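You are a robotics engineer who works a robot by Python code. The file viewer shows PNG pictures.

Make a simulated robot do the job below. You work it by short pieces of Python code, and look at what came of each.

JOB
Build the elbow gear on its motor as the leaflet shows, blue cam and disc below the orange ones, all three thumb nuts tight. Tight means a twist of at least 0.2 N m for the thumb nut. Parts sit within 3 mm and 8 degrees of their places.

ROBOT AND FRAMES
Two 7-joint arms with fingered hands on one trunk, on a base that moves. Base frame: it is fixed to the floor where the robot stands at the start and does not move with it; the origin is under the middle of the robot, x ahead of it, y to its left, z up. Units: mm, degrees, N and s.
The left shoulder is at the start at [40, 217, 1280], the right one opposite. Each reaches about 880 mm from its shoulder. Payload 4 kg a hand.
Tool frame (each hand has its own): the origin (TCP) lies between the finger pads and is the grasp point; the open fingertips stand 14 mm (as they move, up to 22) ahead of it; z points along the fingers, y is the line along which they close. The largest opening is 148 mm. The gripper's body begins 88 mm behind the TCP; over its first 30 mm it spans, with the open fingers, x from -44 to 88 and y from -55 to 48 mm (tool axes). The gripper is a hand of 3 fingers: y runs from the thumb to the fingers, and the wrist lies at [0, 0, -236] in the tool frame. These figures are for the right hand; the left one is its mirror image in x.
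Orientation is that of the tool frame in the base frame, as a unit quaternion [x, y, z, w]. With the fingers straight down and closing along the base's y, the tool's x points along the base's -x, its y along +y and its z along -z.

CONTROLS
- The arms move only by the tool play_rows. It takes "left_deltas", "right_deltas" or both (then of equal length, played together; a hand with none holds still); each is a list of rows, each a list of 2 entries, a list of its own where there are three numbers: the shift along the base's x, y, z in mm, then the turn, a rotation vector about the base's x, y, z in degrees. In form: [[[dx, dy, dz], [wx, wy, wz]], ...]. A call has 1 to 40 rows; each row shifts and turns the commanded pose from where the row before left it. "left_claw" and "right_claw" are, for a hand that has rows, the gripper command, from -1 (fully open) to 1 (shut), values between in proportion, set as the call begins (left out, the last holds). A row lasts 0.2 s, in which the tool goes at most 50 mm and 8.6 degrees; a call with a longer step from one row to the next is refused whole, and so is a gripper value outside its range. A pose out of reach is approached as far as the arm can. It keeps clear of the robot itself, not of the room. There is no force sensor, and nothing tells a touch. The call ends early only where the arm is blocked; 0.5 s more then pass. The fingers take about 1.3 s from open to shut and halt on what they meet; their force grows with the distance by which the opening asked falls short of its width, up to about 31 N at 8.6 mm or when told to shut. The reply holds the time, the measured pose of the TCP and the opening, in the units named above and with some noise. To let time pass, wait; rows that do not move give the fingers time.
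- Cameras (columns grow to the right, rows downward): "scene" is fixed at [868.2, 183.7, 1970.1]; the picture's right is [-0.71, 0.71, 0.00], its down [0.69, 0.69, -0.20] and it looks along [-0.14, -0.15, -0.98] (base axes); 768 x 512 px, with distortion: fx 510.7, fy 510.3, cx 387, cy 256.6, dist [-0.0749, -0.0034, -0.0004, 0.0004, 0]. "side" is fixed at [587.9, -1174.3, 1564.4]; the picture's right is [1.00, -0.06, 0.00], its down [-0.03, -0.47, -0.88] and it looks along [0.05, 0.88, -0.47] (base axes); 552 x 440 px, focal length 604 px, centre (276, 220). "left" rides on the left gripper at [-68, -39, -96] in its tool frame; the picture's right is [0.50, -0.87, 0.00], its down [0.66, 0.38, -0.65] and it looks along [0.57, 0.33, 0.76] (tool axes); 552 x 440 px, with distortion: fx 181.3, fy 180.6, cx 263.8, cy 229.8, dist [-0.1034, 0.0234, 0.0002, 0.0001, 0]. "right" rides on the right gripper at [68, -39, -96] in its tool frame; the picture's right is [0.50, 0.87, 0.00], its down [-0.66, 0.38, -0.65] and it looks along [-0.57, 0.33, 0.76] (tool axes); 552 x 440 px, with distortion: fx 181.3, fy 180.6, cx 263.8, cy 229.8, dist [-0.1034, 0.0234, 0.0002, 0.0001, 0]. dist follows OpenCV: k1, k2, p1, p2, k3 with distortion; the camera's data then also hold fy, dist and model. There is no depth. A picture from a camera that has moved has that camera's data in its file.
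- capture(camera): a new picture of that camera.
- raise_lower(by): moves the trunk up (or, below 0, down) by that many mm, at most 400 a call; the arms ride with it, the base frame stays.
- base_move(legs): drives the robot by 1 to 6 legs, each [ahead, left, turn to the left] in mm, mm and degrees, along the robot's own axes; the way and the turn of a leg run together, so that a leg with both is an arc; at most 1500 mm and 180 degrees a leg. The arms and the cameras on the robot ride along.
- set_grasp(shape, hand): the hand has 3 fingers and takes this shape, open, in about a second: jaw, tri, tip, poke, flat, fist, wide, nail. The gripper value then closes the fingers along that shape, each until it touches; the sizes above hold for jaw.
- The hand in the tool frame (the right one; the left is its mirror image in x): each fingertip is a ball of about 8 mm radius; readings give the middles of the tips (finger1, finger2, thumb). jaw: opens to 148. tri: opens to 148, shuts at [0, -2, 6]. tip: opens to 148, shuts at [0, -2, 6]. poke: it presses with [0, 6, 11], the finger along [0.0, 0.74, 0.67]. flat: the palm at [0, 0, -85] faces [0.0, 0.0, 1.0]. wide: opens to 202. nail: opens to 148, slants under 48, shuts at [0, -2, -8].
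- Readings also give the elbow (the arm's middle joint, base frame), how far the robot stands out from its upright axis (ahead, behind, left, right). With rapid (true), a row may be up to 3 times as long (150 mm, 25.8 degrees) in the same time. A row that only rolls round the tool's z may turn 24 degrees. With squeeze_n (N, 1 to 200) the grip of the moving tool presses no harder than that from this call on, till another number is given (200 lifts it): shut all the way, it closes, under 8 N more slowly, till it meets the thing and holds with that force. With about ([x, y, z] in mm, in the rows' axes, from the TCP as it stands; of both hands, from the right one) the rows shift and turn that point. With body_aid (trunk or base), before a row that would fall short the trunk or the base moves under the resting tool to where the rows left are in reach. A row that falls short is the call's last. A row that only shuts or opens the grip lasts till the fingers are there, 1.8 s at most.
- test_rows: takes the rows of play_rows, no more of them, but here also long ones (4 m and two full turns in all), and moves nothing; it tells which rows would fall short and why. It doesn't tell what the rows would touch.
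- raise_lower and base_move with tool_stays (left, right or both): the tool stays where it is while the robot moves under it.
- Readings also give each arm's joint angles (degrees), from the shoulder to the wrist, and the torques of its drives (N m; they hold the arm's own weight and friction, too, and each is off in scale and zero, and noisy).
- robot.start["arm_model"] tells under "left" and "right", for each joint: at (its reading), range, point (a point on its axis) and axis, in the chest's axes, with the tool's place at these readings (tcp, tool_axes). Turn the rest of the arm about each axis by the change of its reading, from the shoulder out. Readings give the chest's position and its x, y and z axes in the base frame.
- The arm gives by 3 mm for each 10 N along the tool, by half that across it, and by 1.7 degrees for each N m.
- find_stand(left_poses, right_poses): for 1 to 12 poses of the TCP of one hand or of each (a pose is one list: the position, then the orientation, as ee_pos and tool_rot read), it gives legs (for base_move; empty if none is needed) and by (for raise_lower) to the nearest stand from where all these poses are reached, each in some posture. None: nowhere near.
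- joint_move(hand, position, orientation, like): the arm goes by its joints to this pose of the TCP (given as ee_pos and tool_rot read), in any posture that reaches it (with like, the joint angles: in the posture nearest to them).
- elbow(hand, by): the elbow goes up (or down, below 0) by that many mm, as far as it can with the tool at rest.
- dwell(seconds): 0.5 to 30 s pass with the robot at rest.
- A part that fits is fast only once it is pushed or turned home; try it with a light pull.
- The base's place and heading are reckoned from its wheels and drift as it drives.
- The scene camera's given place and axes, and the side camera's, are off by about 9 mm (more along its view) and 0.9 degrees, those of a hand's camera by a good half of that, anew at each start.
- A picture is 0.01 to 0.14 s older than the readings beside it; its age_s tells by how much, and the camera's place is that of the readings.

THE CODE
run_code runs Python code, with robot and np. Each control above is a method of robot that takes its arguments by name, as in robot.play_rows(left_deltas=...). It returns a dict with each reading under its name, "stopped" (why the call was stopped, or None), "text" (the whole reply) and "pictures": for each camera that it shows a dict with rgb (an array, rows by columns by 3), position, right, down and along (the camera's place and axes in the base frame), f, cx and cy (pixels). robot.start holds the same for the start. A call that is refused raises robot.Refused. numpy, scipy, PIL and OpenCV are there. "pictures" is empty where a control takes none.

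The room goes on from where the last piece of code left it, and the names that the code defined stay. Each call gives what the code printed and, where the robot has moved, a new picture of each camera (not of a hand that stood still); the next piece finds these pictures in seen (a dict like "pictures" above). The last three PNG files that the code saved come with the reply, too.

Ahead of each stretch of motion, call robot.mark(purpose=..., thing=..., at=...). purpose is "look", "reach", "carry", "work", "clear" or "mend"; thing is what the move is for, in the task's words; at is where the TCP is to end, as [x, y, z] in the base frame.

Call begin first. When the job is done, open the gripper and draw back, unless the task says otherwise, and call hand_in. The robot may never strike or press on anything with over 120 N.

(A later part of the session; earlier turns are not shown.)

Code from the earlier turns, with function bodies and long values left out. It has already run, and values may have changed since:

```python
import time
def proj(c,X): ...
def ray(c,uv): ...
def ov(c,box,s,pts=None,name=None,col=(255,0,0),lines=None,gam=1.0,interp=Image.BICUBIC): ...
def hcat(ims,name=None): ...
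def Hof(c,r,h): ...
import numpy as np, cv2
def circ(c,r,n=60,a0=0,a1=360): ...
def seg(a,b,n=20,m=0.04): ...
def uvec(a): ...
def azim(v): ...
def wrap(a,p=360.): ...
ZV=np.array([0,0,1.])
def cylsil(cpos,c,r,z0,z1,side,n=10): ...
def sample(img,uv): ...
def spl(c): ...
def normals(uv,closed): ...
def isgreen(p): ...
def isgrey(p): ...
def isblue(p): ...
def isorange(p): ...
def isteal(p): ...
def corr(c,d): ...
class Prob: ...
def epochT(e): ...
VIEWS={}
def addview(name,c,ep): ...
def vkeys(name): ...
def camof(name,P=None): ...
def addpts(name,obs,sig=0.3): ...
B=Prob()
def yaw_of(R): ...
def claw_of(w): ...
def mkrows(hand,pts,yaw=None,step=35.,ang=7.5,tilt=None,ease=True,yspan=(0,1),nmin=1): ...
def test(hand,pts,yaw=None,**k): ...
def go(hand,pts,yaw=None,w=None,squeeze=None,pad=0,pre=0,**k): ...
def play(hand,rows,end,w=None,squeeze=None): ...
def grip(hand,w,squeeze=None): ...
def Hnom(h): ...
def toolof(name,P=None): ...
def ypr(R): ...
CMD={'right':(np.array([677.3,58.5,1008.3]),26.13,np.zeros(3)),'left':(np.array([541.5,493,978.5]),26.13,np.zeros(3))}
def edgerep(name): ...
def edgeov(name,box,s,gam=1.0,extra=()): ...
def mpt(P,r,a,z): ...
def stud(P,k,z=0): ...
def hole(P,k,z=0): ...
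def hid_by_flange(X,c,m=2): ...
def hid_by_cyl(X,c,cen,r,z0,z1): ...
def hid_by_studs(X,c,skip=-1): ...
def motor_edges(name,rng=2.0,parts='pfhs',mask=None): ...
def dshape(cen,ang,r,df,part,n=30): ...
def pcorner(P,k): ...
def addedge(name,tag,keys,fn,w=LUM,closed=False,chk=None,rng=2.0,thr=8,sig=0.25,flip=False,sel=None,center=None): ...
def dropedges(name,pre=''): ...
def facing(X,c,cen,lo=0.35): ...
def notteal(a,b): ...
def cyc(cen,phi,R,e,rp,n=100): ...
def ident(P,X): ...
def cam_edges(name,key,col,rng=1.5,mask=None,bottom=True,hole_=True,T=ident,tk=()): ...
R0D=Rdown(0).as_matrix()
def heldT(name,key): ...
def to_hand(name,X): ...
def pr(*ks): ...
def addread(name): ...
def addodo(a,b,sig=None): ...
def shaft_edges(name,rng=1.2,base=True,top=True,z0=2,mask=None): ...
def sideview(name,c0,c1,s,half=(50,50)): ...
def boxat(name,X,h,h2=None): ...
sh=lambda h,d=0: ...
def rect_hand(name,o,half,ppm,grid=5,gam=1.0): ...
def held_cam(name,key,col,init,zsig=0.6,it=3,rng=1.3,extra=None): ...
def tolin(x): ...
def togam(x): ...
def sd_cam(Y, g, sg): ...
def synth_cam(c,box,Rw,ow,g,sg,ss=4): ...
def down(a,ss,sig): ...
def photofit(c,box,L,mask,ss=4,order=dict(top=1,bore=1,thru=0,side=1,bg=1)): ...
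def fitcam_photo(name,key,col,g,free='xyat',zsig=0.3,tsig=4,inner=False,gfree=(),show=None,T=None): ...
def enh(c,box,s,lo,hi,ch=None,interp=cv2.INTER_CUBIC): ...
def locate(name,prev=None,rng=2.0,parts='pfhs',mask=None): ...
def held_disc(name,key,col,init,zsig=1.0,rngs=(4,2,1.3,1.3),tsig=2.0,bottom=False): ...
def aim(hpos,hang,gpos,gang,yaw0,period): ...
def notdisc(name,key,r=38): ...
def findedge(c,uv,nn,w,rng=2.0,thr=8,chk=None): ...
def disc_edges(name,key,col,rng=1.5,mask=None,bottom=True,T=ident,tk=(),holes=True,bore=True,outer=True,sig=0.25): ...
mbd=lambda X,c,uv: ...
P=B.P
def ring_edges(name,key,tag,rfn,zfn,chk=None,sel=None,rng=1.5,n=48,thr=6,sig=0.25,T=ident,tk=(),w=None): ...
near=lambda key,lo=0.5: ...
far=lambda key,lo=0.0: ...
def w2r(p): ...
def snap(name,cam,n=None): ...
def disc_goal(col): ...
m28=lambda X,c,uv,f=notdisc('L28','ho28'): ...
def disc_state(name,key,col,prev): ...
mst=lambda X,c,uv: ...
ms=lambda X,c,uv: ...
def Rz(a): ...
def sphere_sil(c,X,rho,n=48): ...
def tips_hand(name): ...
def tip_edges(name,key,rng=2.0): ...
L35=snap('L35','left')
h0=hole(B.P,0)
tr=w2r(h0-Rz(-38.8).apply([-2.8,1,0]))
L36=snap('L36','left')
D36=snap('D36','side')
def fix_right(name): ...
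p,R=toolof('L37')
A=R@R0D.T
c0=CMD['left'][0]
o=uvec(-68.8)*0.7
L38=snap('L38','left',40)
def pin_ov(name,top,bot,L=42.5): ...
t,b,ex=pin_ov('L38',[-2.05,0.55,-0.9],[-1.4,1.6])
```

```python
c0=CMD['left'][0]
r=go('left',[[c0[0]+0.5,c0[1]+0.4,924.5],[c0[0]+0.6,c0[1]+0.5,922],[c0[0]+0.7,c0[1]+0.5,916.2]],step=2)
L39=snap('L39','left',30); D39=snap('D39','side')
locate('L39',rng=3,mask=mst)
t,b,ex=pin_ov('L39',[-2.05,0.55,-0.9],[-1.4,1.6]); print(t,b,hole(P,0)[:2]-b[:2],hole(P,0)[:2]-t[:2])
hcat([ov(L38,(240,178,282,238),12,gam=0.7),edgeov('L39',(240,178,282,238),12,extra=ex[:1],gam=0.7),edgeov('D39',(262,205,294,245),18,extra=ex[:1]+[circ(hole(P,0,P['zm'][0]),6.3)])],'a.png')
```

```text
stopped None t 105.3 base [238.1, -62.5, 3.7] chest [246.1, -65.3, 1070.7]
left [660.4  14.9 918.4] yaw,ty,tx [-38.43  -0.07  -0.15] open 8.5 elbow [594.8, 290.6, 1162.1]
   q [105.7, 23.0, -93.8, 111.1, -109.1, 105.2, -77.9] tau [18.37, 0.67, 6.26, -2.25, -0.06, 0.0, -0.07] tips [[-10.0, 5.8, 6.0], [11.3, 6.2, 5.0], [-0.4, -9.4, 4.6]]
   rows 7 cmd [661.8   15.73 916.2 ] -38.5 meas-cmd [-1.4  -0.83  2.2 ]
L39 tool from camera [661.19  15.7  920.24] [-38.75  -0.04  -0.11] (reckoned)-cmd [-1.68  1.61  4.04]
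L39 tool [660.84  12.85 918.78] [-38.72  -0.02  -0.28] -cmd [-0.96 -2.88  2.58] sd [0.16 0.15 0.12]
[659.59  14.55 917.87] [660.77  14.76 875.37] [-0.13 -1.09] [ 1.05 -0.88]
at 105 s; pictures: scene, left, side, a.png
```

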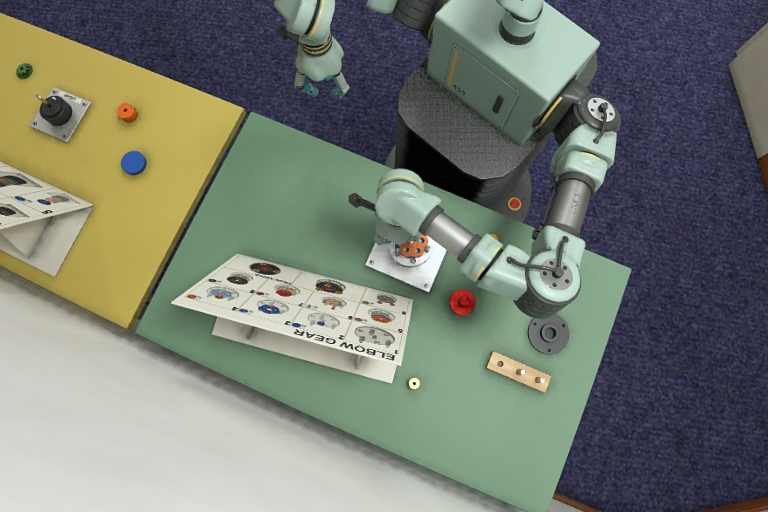

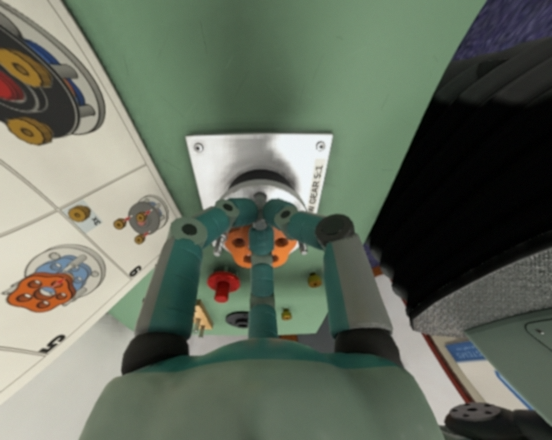

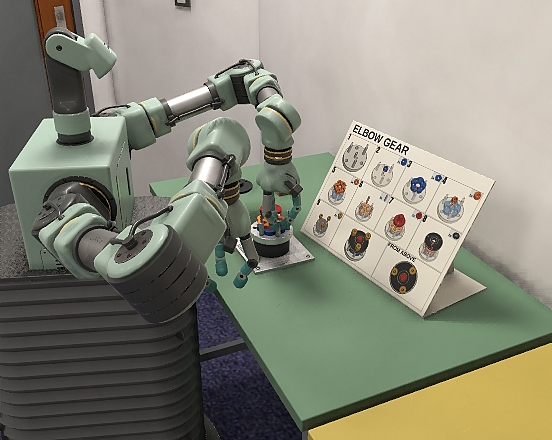

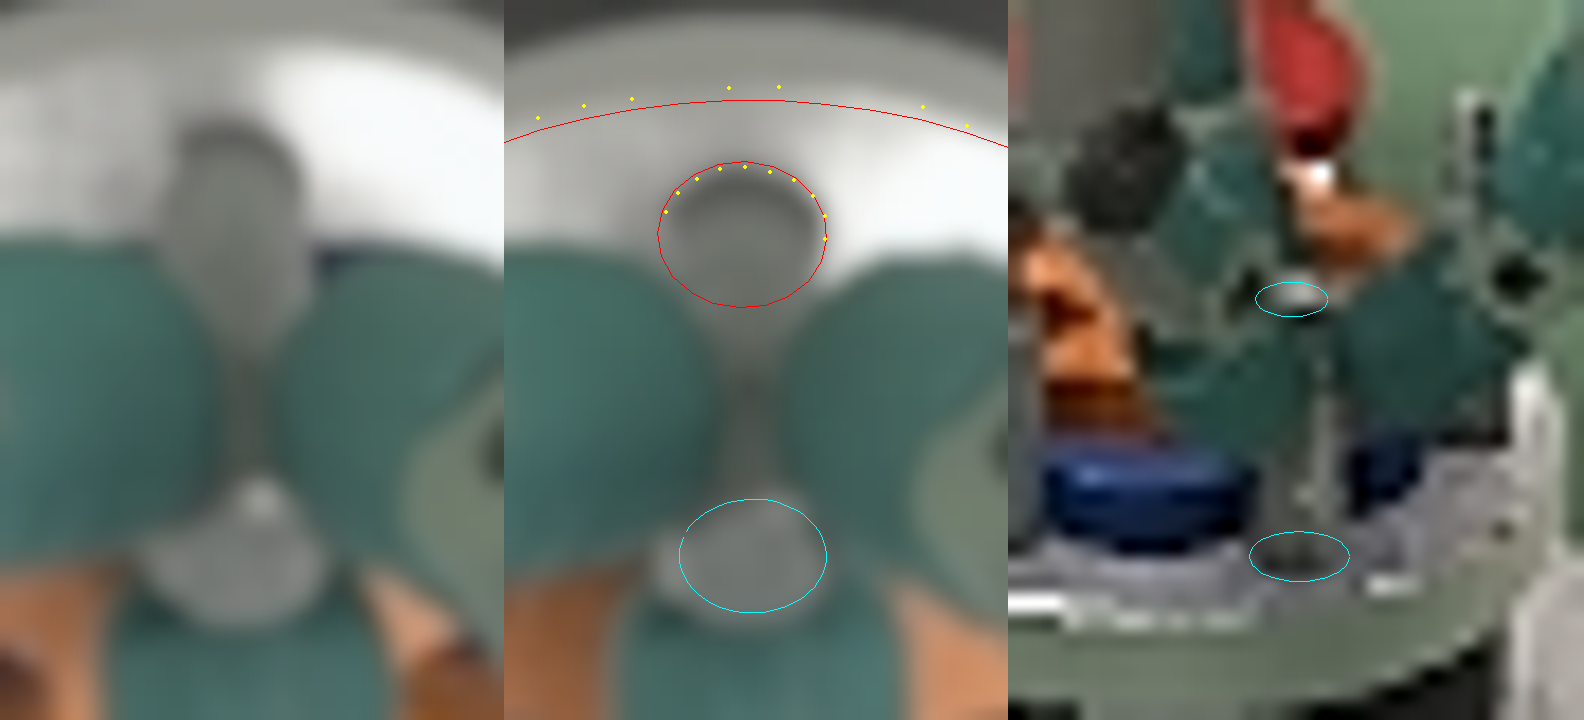

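```python
robot.mark(purpose='clear',thing='pin',at=[661,15,938])
c0=CMD['left'][0]
r=go('left',[[c0[0],c0[1]-0.5,935]],w=22,pre=2,step=10)
L40=snap('L40','left',30); D40=snap('D40','side')
locate('L40',rng=3,mask=mst)
ex=[circ(hole(P,0,P['zm'][0]+z),4.5) for z in(30,36.5)]
hcat([edgeov('L40',(235,178,287,238),12,extra=ex,gam=0.7),edgeov('D40',(250,200,298,245),17,extra=ex)],'a.png')
```

```text
stopped None t 107.5 base [238.1, -62.5, 3.7] chest [246.0, -65.3, 1070.7]
left [660.8  15.  937. ] yaw,ty,tx [-38.43   0.04  -0.11] open 22.0 elbow [590.1, 289.8, 1175.4]
   q [107.7, 22.8, -93.0, 110.0, -107.4, 106.6, -79.3] tau [19.31, 0.5, 6.57, -2.95, 0.03, 0.01, -0.13] tips [[-16.6, 8.9, 6.5], [17.0, 10.5, 6.1], [0.1, -19.3, 6.6]]
   rows 4 cmd [661.8   15.23 935.  ] -38.5 meas-cmd [-1.   -0.23  2.  ]
L40 tool from camera [661.56  13.66 938.71] [-38.7   -0.07  -0.12] (reckoned)-cmd [-1.3   0.07  3.71]
L40 tool [660.79  12.33 936.97] [-38.71   0.03  -0.25] -cmd [-1.01 -2.9   1.97] sd [0.18 0.17 0.14]
at 107 s; pictures: scene, left, side, a.png
```

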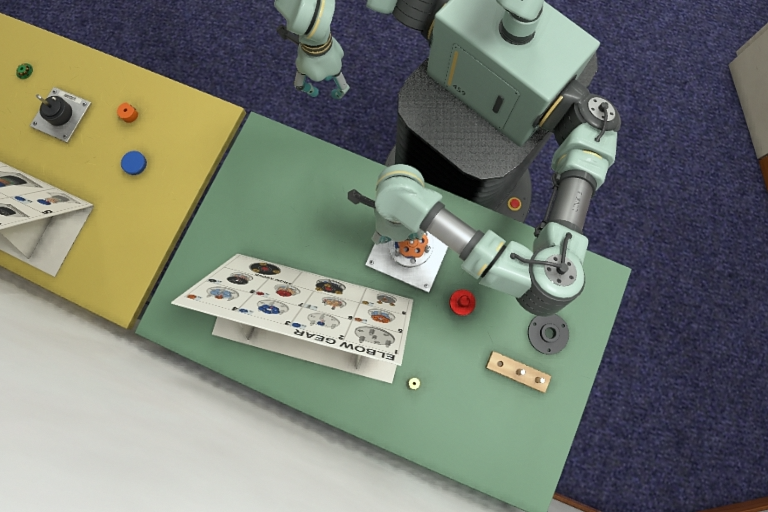

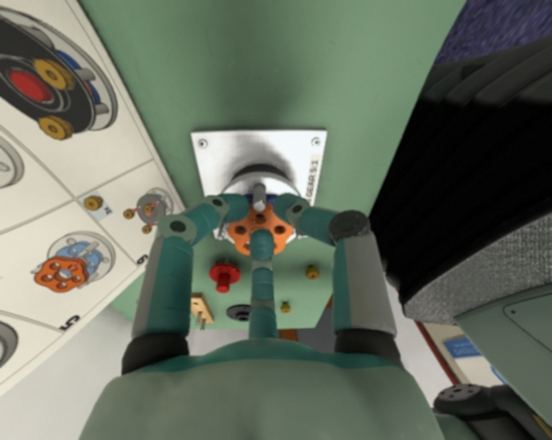

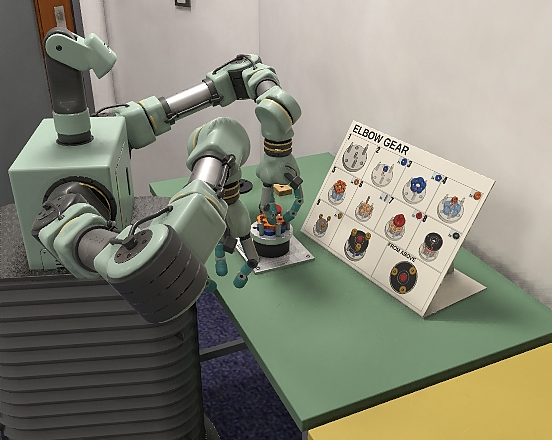

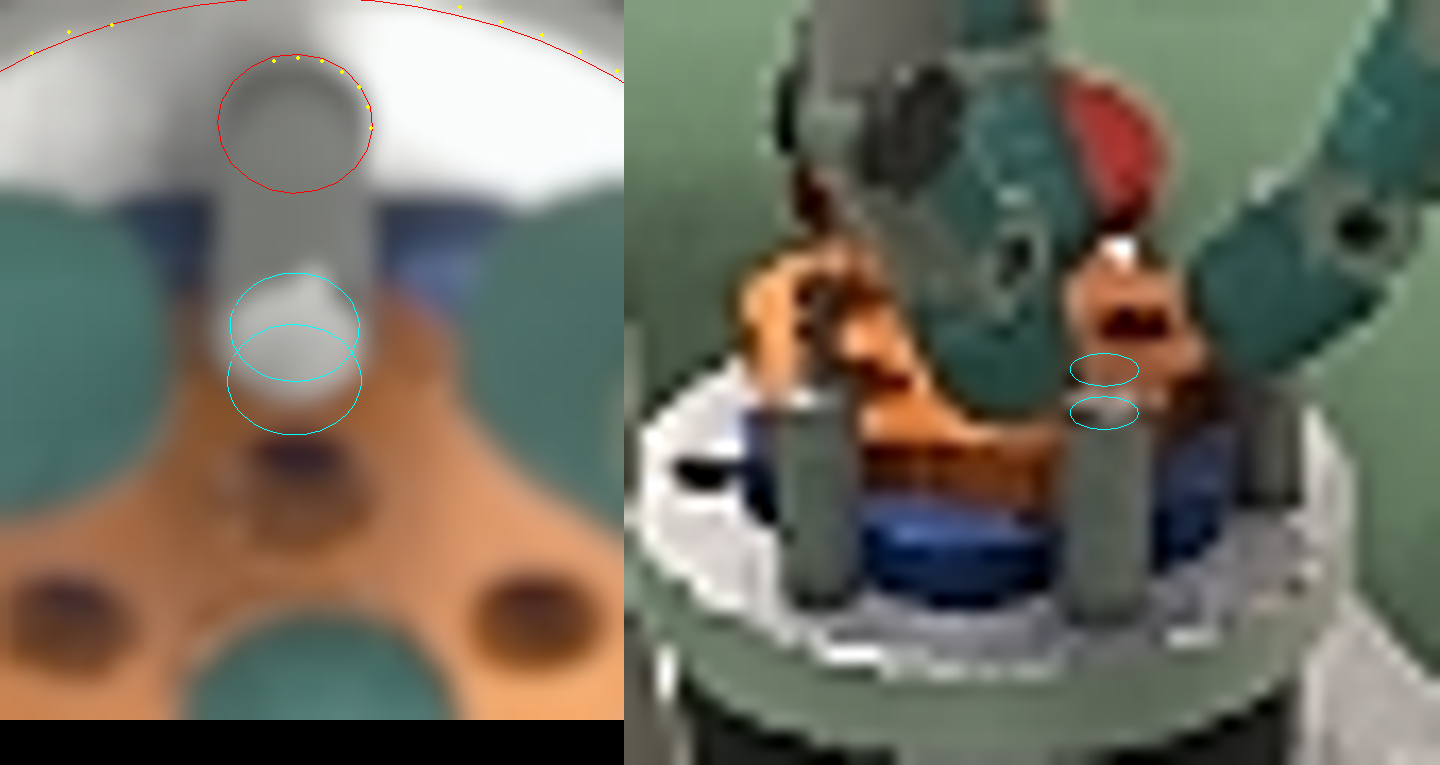

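```python
def hz(name,X,uv):
    zs=np.arange(15,60,0.05); q=proj(camof(name),np.array(X)*[1,1,0]+(P['zm'][0]+zs)[:,None]*ZV); k=np.argmin(np.linalg.norm(q-uv,axis=1)); return zs[k],q[k]-uv
print('pin',hz('L40',hole(P,0),(235+296/12,178+346/12)))
ex=lambda k:[circ(stud(P,k,P['zm'][0]+z),r_) for z,r_ in((30,5.5),(31,4.5),(48,2.4))]
hcat([edgeov('R14',boxat('R14',stud(P,2,P['zm'][0]+35),14,26),14,extra=ex(2),gam=1.2),edgeov('R21',boxat('R21',stud(P,0,P['zm'][0]+35),14,26),14,extra=ex(0),gam=1.0),edgeov('R17',boxat('R17',stud(P,0,P['zm'][0]+35),14,26),14,extra=ex(0),gam=1.0),edgeov('D0',boxat('D0',stud(P,2,P['zm'][0]+25),7,16),22,extra=ex(2))],'a.png')
```

```text
pin (np.float64(32.25000000000024), array([-0.12,  0.01]))
at 107 s; pictures: a.png
```

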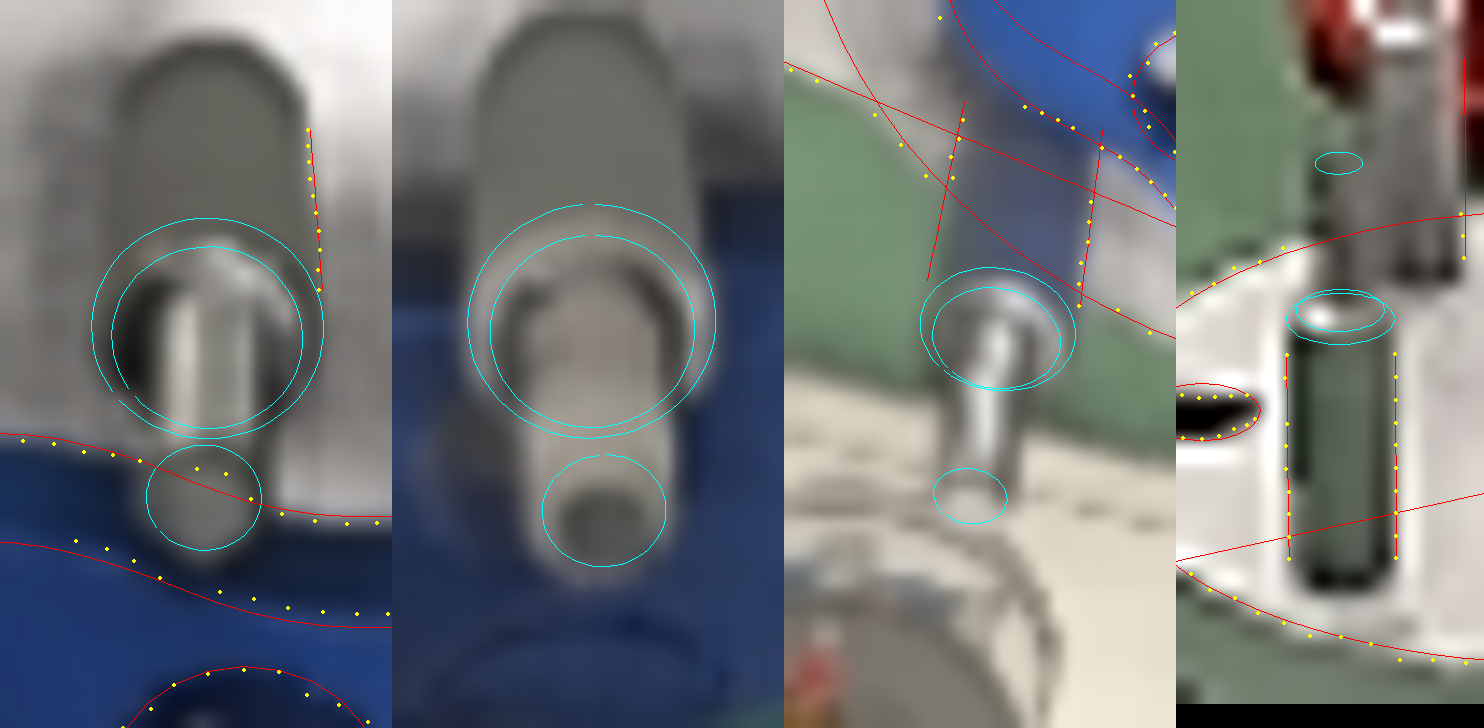

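```python
robot.mark(purpose='work',thing='pin',at=[661,15,922])
c0=CMD['left'][0]
r=go('left',[[c0[0]+0.4,c0[1],918]],w=0,squeeze=30,step=5,pre=1)
L41=snap('L41','left',30); D41=snap('D41','side')
locate('L41',rng=3,mask=mst)
hcat([edgeov('L41',(235,178,287,238),12,gam=0.7),edgeov('D41',(250,200,298,245),17,extra=ex(2)[:1]+[circ(hole(P,0,P['zm'][0]+31),4.5)])],'a.png')
```

```text
stopped None t 109.9 base [238.1, -62.5, 3.7] chest [243.6, -65.6, 1069.6]
left [661.2  15.5 927.3] yaw,ty,tx [-38.43  -0.61  -0.33] open 0.0 elbow [594.0, 289.8, 1168.6]
   q [106.7, 23.0, -93.5, 110.4, -108.5, 105.5, -78.5] tau [11.43, -1.43, 1.96, -1.32, 0.02, -0.25, -0.05] tips [[-5.1, 3.3, 6.6], [6.3, 3.6, 7.8], [0.3, -6.6, 5.8]]
   rows 6 cmd [662.2   15.23 918.  ] -38.5 meas-cmd [-1.    0.27  9.3 ]
L41 tool from camera [661.9   13.7  928.12] [-38.67  -0.53  -0.33] (reckoned)-cmd [-1.36  0.11 10.12]
L41 tool [661.9   12.53 927.98] [-38.7   -0.43  -0.47] -cmd [-0.3  -2.7   9.98] sd [0.16 0.16 0.13]
at 110 s; pictures: scene, left, side, a.png
```

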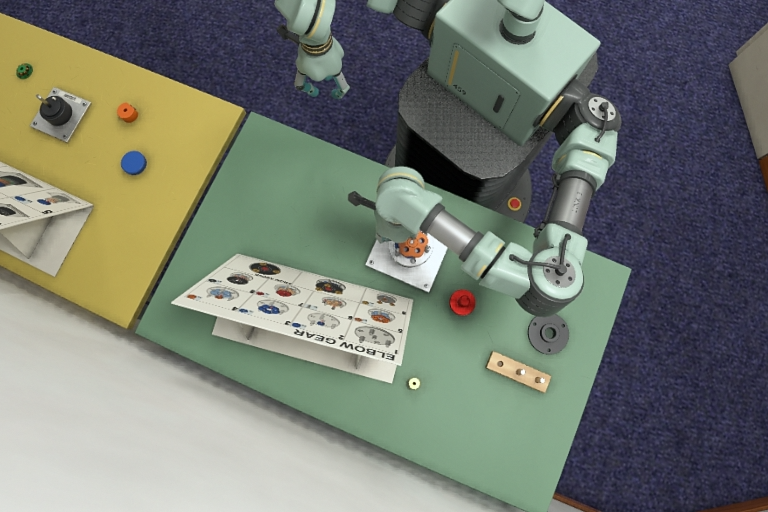

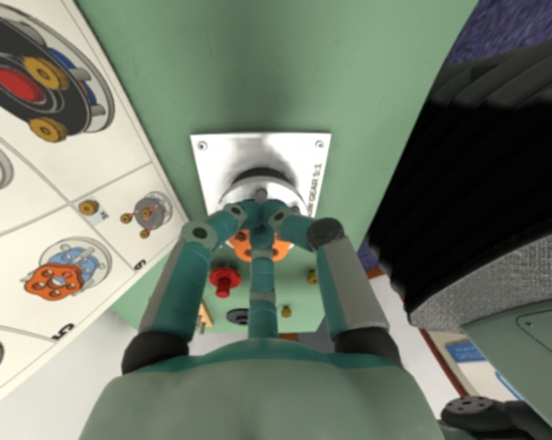

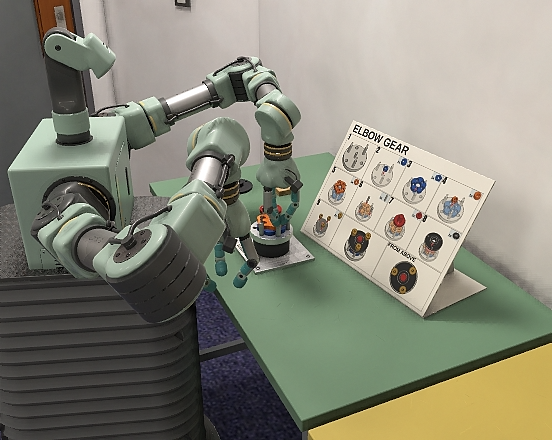

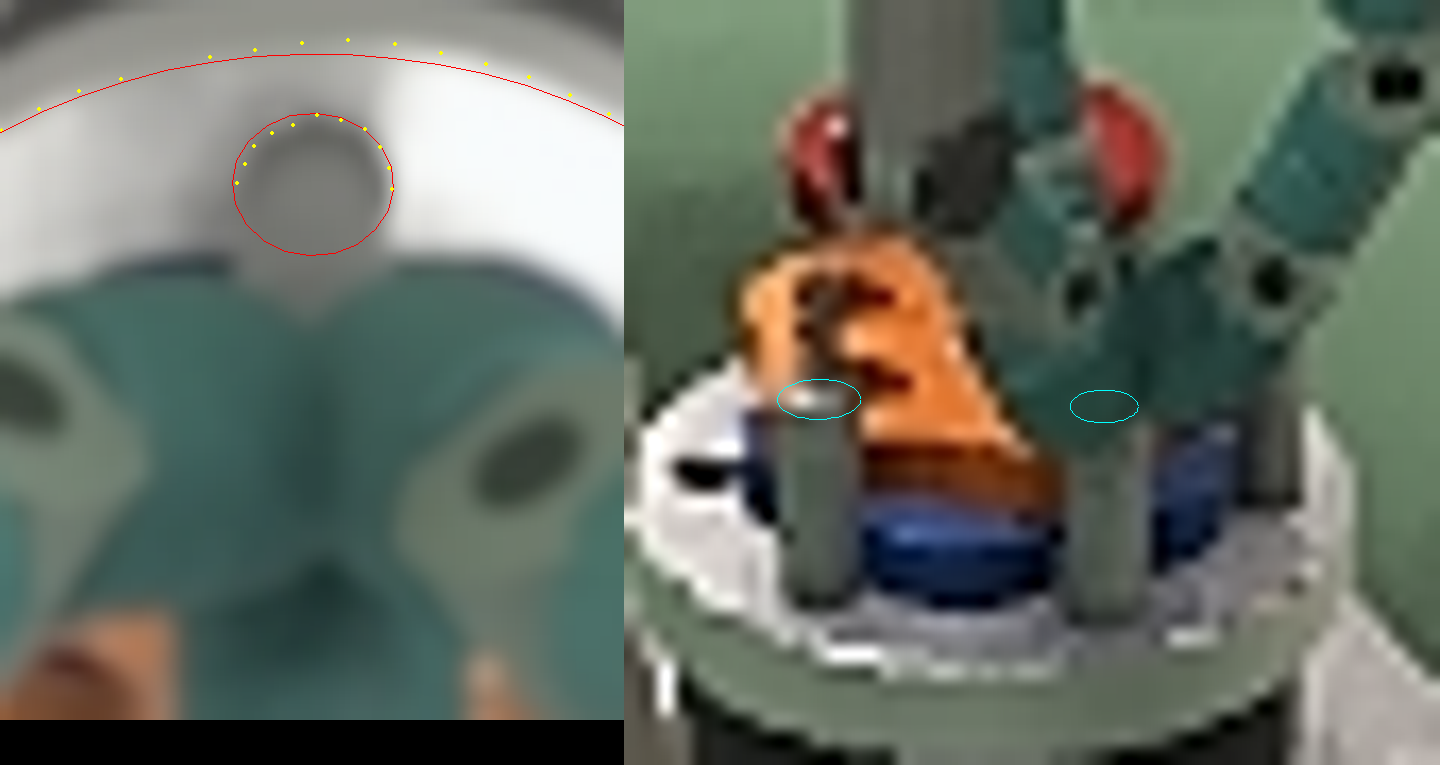

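```python
robot.mark(purpose='clear',thing='pin',at=[661,15,955])
c0=CMD['left'][0]
r=go('left',[[c0[0],c0[1],953]],w=22,step=16)
L42=snap('L42','left',30); D42=snap('D42','side')
locate('L42',rng=3,mask=mst)
e2=[circ(hole(P,0,P['zm'][0]+z),4.5) for z in(31,)]
hcat([edgeov('L42',(235,168,287,228),12,extra=e2,gam=0.7),ov(D40,(265,210,290,240),20),ov(D42,(265,210,290,240),20)],'a.png')
```

```text
stopped None t 111.1 base [238.1, -62.6, 3.7] chest [245.1, -65.2, 1070.8]
left [662.1  14.2 956.5] yaw,ty,tx [-38.43  -0.07  -0.15] open 22.0 elbow [586.9, 287.3, 1187.8]
   q [109.8, 22.6, -92.5, 108.6, -105.7, 107.8, -80.9] tau [19.23, -0.44, 6.69, -3.11, 0.01, 0.01, -0.1] tips [[-15.6, 9.2, 6.5], [17.2, 9.6, 5.7], [-0.3, -18.8, 6.6]]
   rows 3 cmd [662.2   15.23 953.  ] -38.5 meas-cmd [-0.1  -1.03  3.5 ]
L42 tool from camera [661.19  13.11 957.51] [-38.82  -0.06  -0.12] (reckoned)-cmd [-2.06 -0.47  4.51]
L42 tool [661.77  11.9  955.41] [-38.78  -0.06  -0.29] -cmd [-0.44 -3.33  2.41] sd [0.19 0.18 0.15]
at 111 s; pictures: scene, left, side, a.png
```

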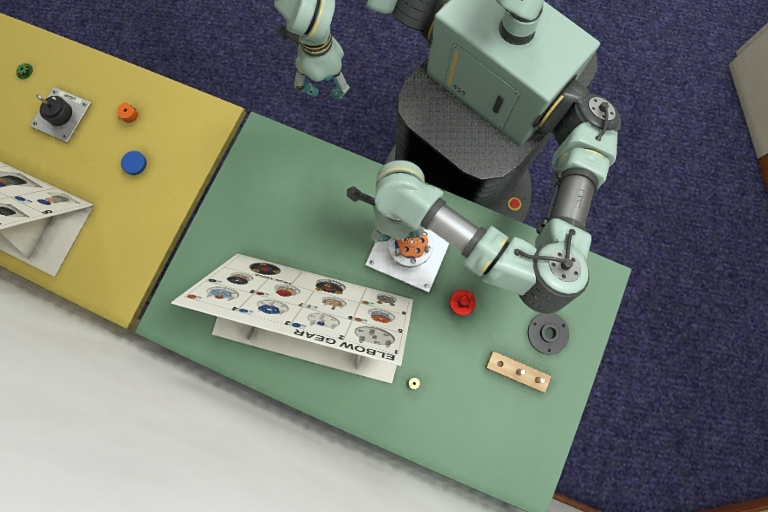

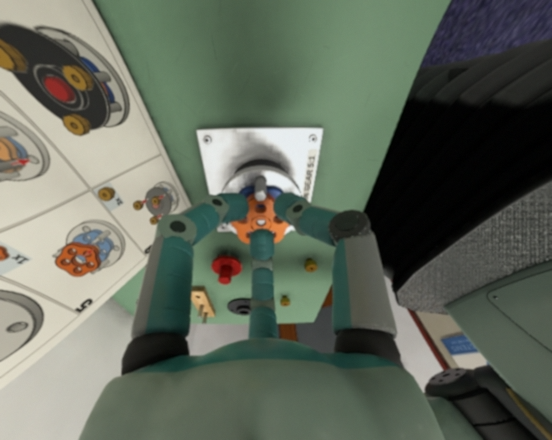

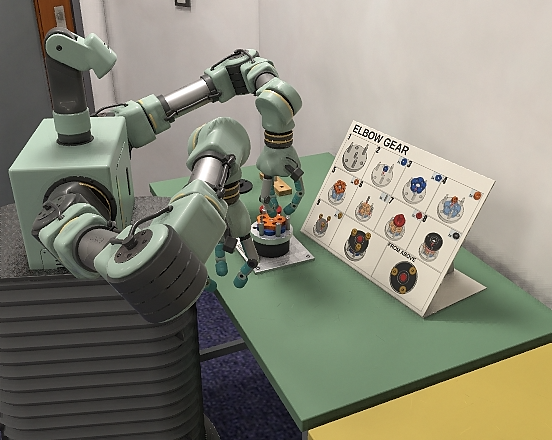

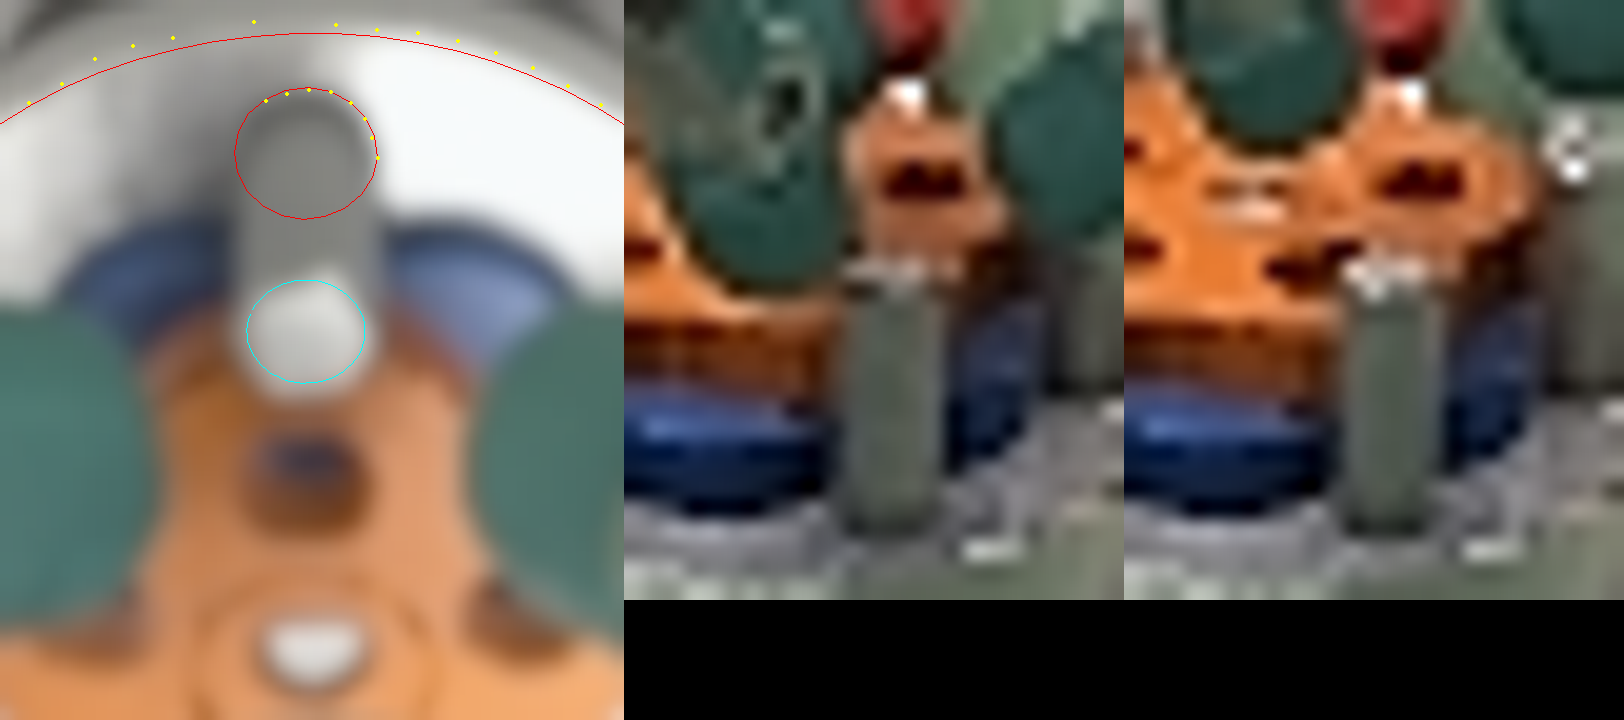

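```python
robot.mark(purpose='reach',thing='pin',at=[677,416,869])
r=go('left',[[660,120,975],[677,416.3,960],[677,416.3,905],[677,416.3,867.2]],21.5,step=42,yspan=(0,0.8))
L43=snap('L43','left',30)
hcat([rect_hand('L34',[-2,0.5,-2],12,24,2,gam=0.7),rect_hand('L43',[-2,0.5,-2],12,24,2,gam=0.7)],'a.png')
```

```text
stopped None t 115.4 base [238.1, -62.5, 3.7] chest [245.7, -63.0, 1069.5]
left [676.  415.4 869.3] yaw,ty,tx [21.56  0.23 -0.04] open 22.0 elbow [403.4, 491.7, 1111.1]
   q [107.9, 68.5, -107.6, 95.3, -117.8, 107.2, -80.4] tau [14.44, -4.21, 7.1, -1.4, -0.07, -0.02, -0.05] tips [[-15.6, 9.2, 6.5], [17.2, 9.6, 5.7], [-0.3, -18.8, 6.6]]
   rows 15 cmd [677.  416.3 867.2] 21.5 meas-cmd [-1.  -0.9  2.1]
L43 tool from camera [678.6  414.62 870.3 ] [21.11  0.09 -0.11] (reckoned)-cmd [-1.59  0.05  3.1 ]
at 115 s; pictures: scene, left, side, a.png
```

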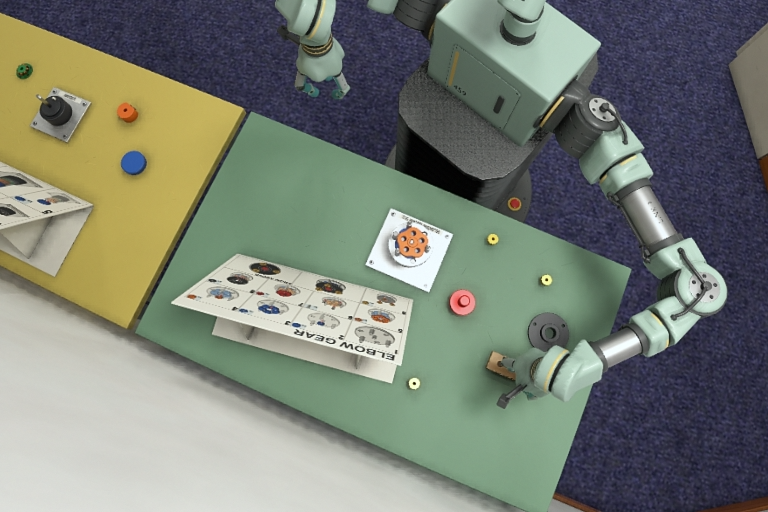

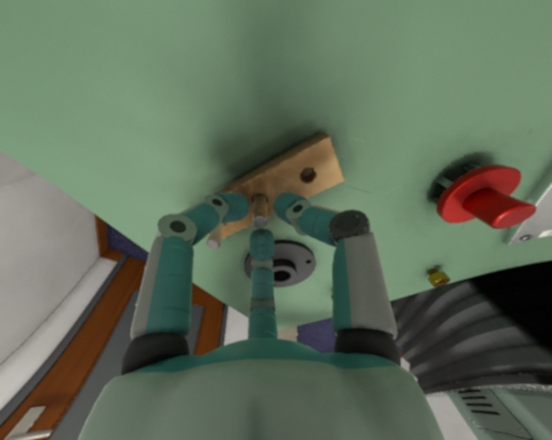

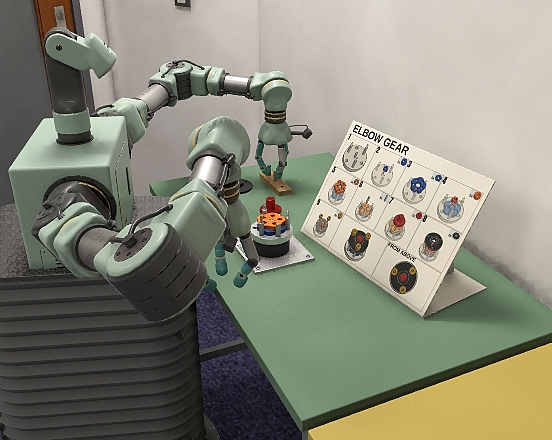

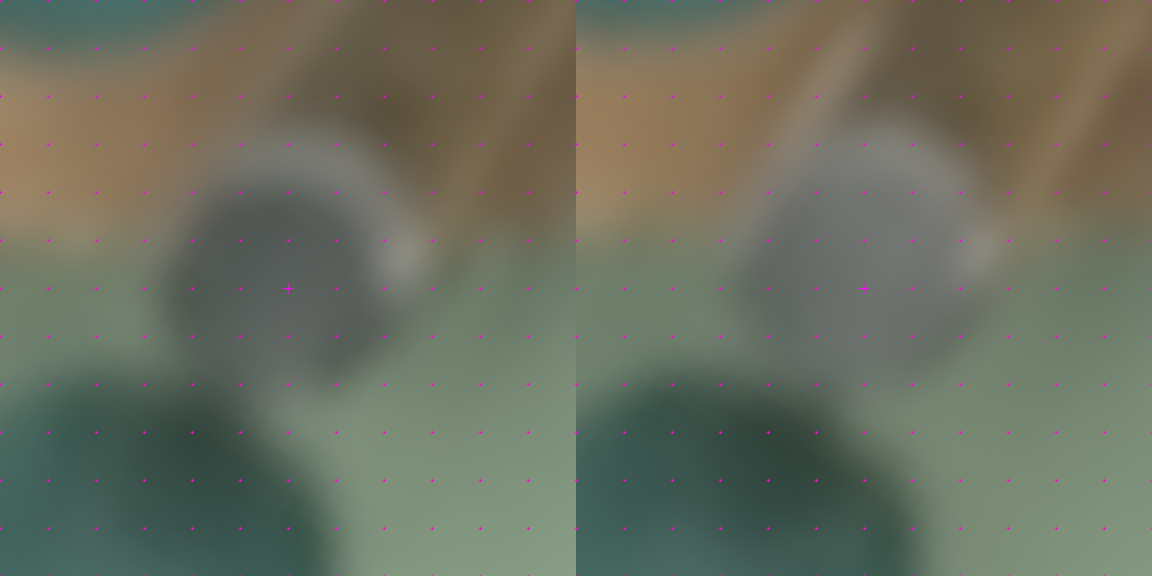

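```python
r=grip('left',0,7.5)
L44=snap('L44','left',30)
def hand_pt(name,uv,z):
    p,R=toolof(name); A=R@R0D.T; c=camof(name); v=ray(c,uv)[0]@A; o=(c['position']-p)@A; return o+v*(z-o[2])/v[2]
p,R=toolof('L34'); uvFC=proj(camof('L34'),p+R@R0D.T@[-2,0.5,-2])[0]
B.terms.pop(('read','L41'),None)
t=time.time(); B.solve(it=3); print(time.time()-t); pr('he_left','ep2','mot','zm'); print('FC now',hand_pt('L34',uvFC,-2))
for n in('L28','L29','L30','L32','L37','L38','L39','L40','L42'): print(n,w2r(toolof(n)[0])-VIEWS[n]['read']['cmd']['left'][0],B.P['v_'+n][:3])
hcat([ov(L35,(235,185,290,250),10,gam=0.7),ov(L44,(235,185,290,250),10,gam=0.7)],'a.png')
```

```text
stopped None t 117.0 base [238.1, -62.5, 3.7] chest [245.8, -62.9, 1069.5]
left [676.1 415.3 869.2] yaw,ty,tx [21.43  0.11 -0.02] open 7.4 elbow [403.4, 491.7, 1111.1]
   q [107.9, 68.5, -107.6, 95.4, -117.8, 107.1, -80.4] tau [14.45, -3.41, 7.02, -1.59, 0.0, -0.04, -0.1] tips [[-8.4, 4.9, 5.7], [9.2, 6.4, 5.3], [-0.1, -11.0, 6.4]]
   rows 1 cmd [677.  416.3 867.2] 21.5 meas-cmd [-0.9 -1.   2. ]
L44 tool from camera [678.7  414.57 870.1 ] [21.07  0.09 -0.1 ] (reckoned)-cmd [-1.48  0.    2.9 ]
12.143272876739502
   he_left [ 1.55  0.85 -7.63 -0.08  0.4   0.93] sd [0.26 0.29 0.3  0.04 0.03 0.03]
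   ep2 [ 0.72 -1.83 -0.3 ] sd [0.25 0.25 0.04]
   mot [647.05  49.03  21.17] sd [0.14 0.14 0.04]
   zm [881.57] sd [0.32]
FC now [-1.17  0.31 -2.  ]
L28 [-1.42  0.06  2.33] [-0.3  -0.48 -0.08]
L29 [-1.75  0.96  2.68] [-0.49 -0.54  0.43]
L30 [-1.7   0.06  2.37] [-0.32 -0.36 -0.57]
L32 [-1.95 -0.05  2.28] [-0.15  0.22  0.59]
L37 [-0.97 -1.6   2.62] [ 0.05 -0.65  0.3 ]
L38 [-1.52 -1.45  3.17] [-0.41  0.34  0.58]
L39 [-1.76 -0.43  3.  ] [ 0.76 -1.91 -0.43]
L40 [-1.79 -0.43  2.38] [ 0.51 -1.05  0.82]
L42 [-1.2  -0.84  2.83] [-0.74 -1.4   0.85]
at 117 s; pictures: scene, left, side, a.png
```

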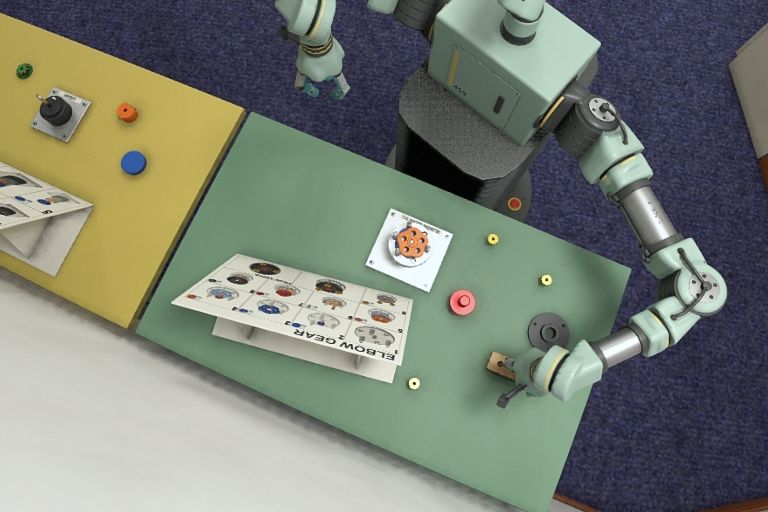

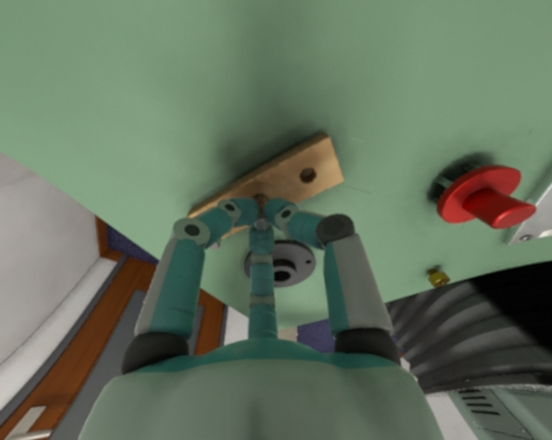

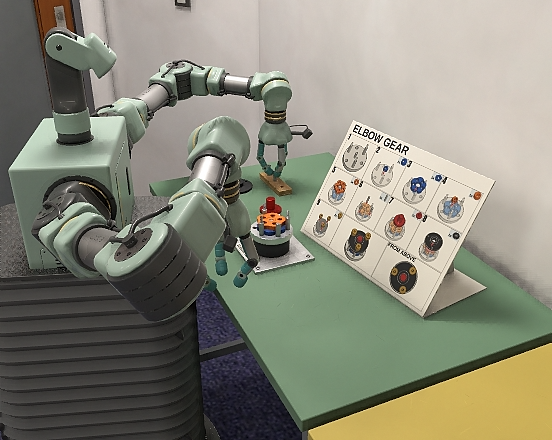

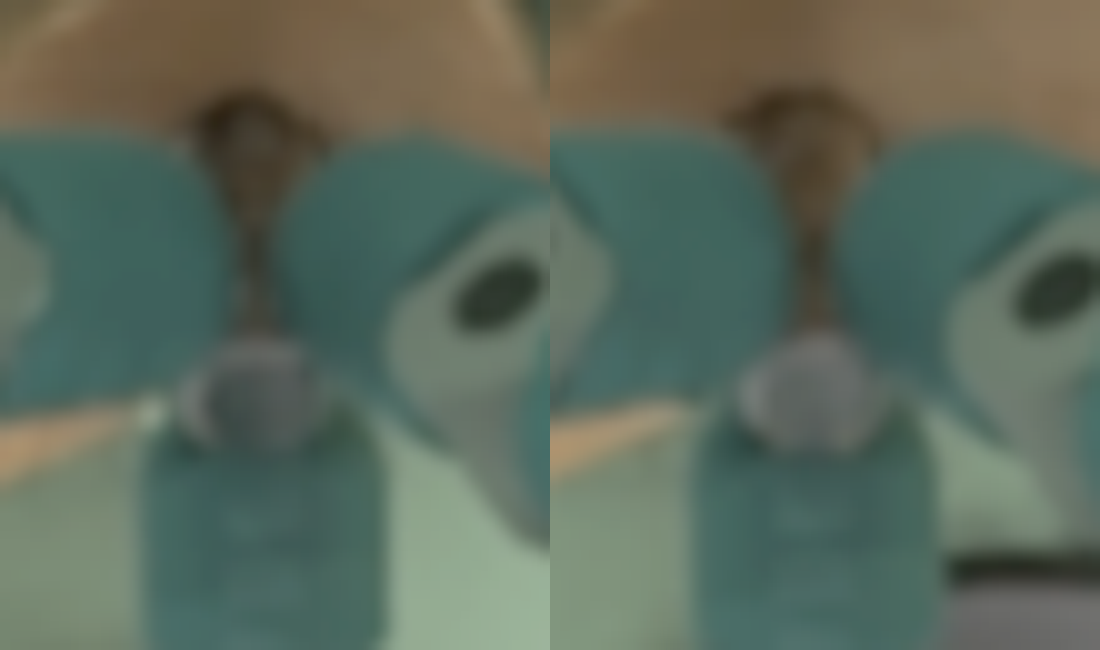

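```python
FC=np.array([-1.17,0.31,0]); OFF=np.array([-1.7,-0.2,2.5])
h=hole(P,1); tr=w2r(h-Rz(81.2).apply(FC))-OFF+0.7*uvec(51.2); print(tr)
robot.mark(purpose='carry',thing='pin',at=[float(tr[0]),float(tr[1]),918])
c0=CMD['left'][0]
rows1,e1=mkrows('left',[[c0[0],c0[1],890]],step=8,ease=False); CMD['left']=e1
rows2,e2=mkrows('left',[[c0[0],c0[1],950],[655,250,1005],[tr[0],tr[1],1005],[tr[0],tr[1],950]],81.5,step=42,yspan=(0.15,0.85))
r=play('left',rows1+rows2,e2)
L45=snap('L45','left',40); D45=snap('D45','side')
locate('L45',rng=3,mask=mst); edgerep('L45')
t,b,ex=pin_ov('L45',[FC[0],FC[1],-0.9],FC); print(t,b,h[:2]-b[:2])
hcat([ov(L45,(240,178,282,238),12,gam=0.7),edgeov('L45',(240,178,282,238),12,extra=ex,gam=0.7),edgeov('D45',(262,185,300,230),16,extra=ex)],'a.png')
```

```text
[672.58  82.37  -2.5 ]
stopped None t 121.5 base [238.1, -62.5, 3.7] chest [246.2, -64.6, 1070.9]
left [671.4  81.5 951. ] yaw,ty,tx [81.56 -0.17  0.15] open 7.2 elbow [573.7, 341.7, 1142.7]
   q [101.9, 31.8, -83.2, 110.4, -118.5, 122.4, 26.0] tau [18.78, 0.08, 6.54, -1.91, -0.09, -0.08, -0.12] tips [[-8.4, 4.9, 5.7], [9.2, 6.4, 5.3], [-0.1, -11.0, 6.4]]
   rows 17 cmd [672.58  82.37 950.  ] 81.5 meas-cmd [-1.18 -0.87  1.  ]
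L45 tool from camera [672.83  79.23 953.05] [81.31 -0.08  0.27] (reckoned)-cmd [-0.61 -1.17  3.05]
L45 tool [671.65  80.18 953.11] [81.15 -0.09  0.29] -cmd [-0.93 -2.2   3.11] sd [0.17 0.19 0.15]
L45 pl0:25 -0.07/0.08 pl1:50 -0.02/0.24 pl2:50 +0.04/0.08 pl3:6 -0.12/0.27 fl:29 -0.29/0.59 s0-1:10 +0.41/0.24 h1:8 +0.23/0.43 s1+1:3 -0.32/0.55
[671.17  79.07 952.2 ] [671.24  79.29 909.7 ] [-0.41 -0.73]
at 122 s; pictures: scene, left, side, a.png
```

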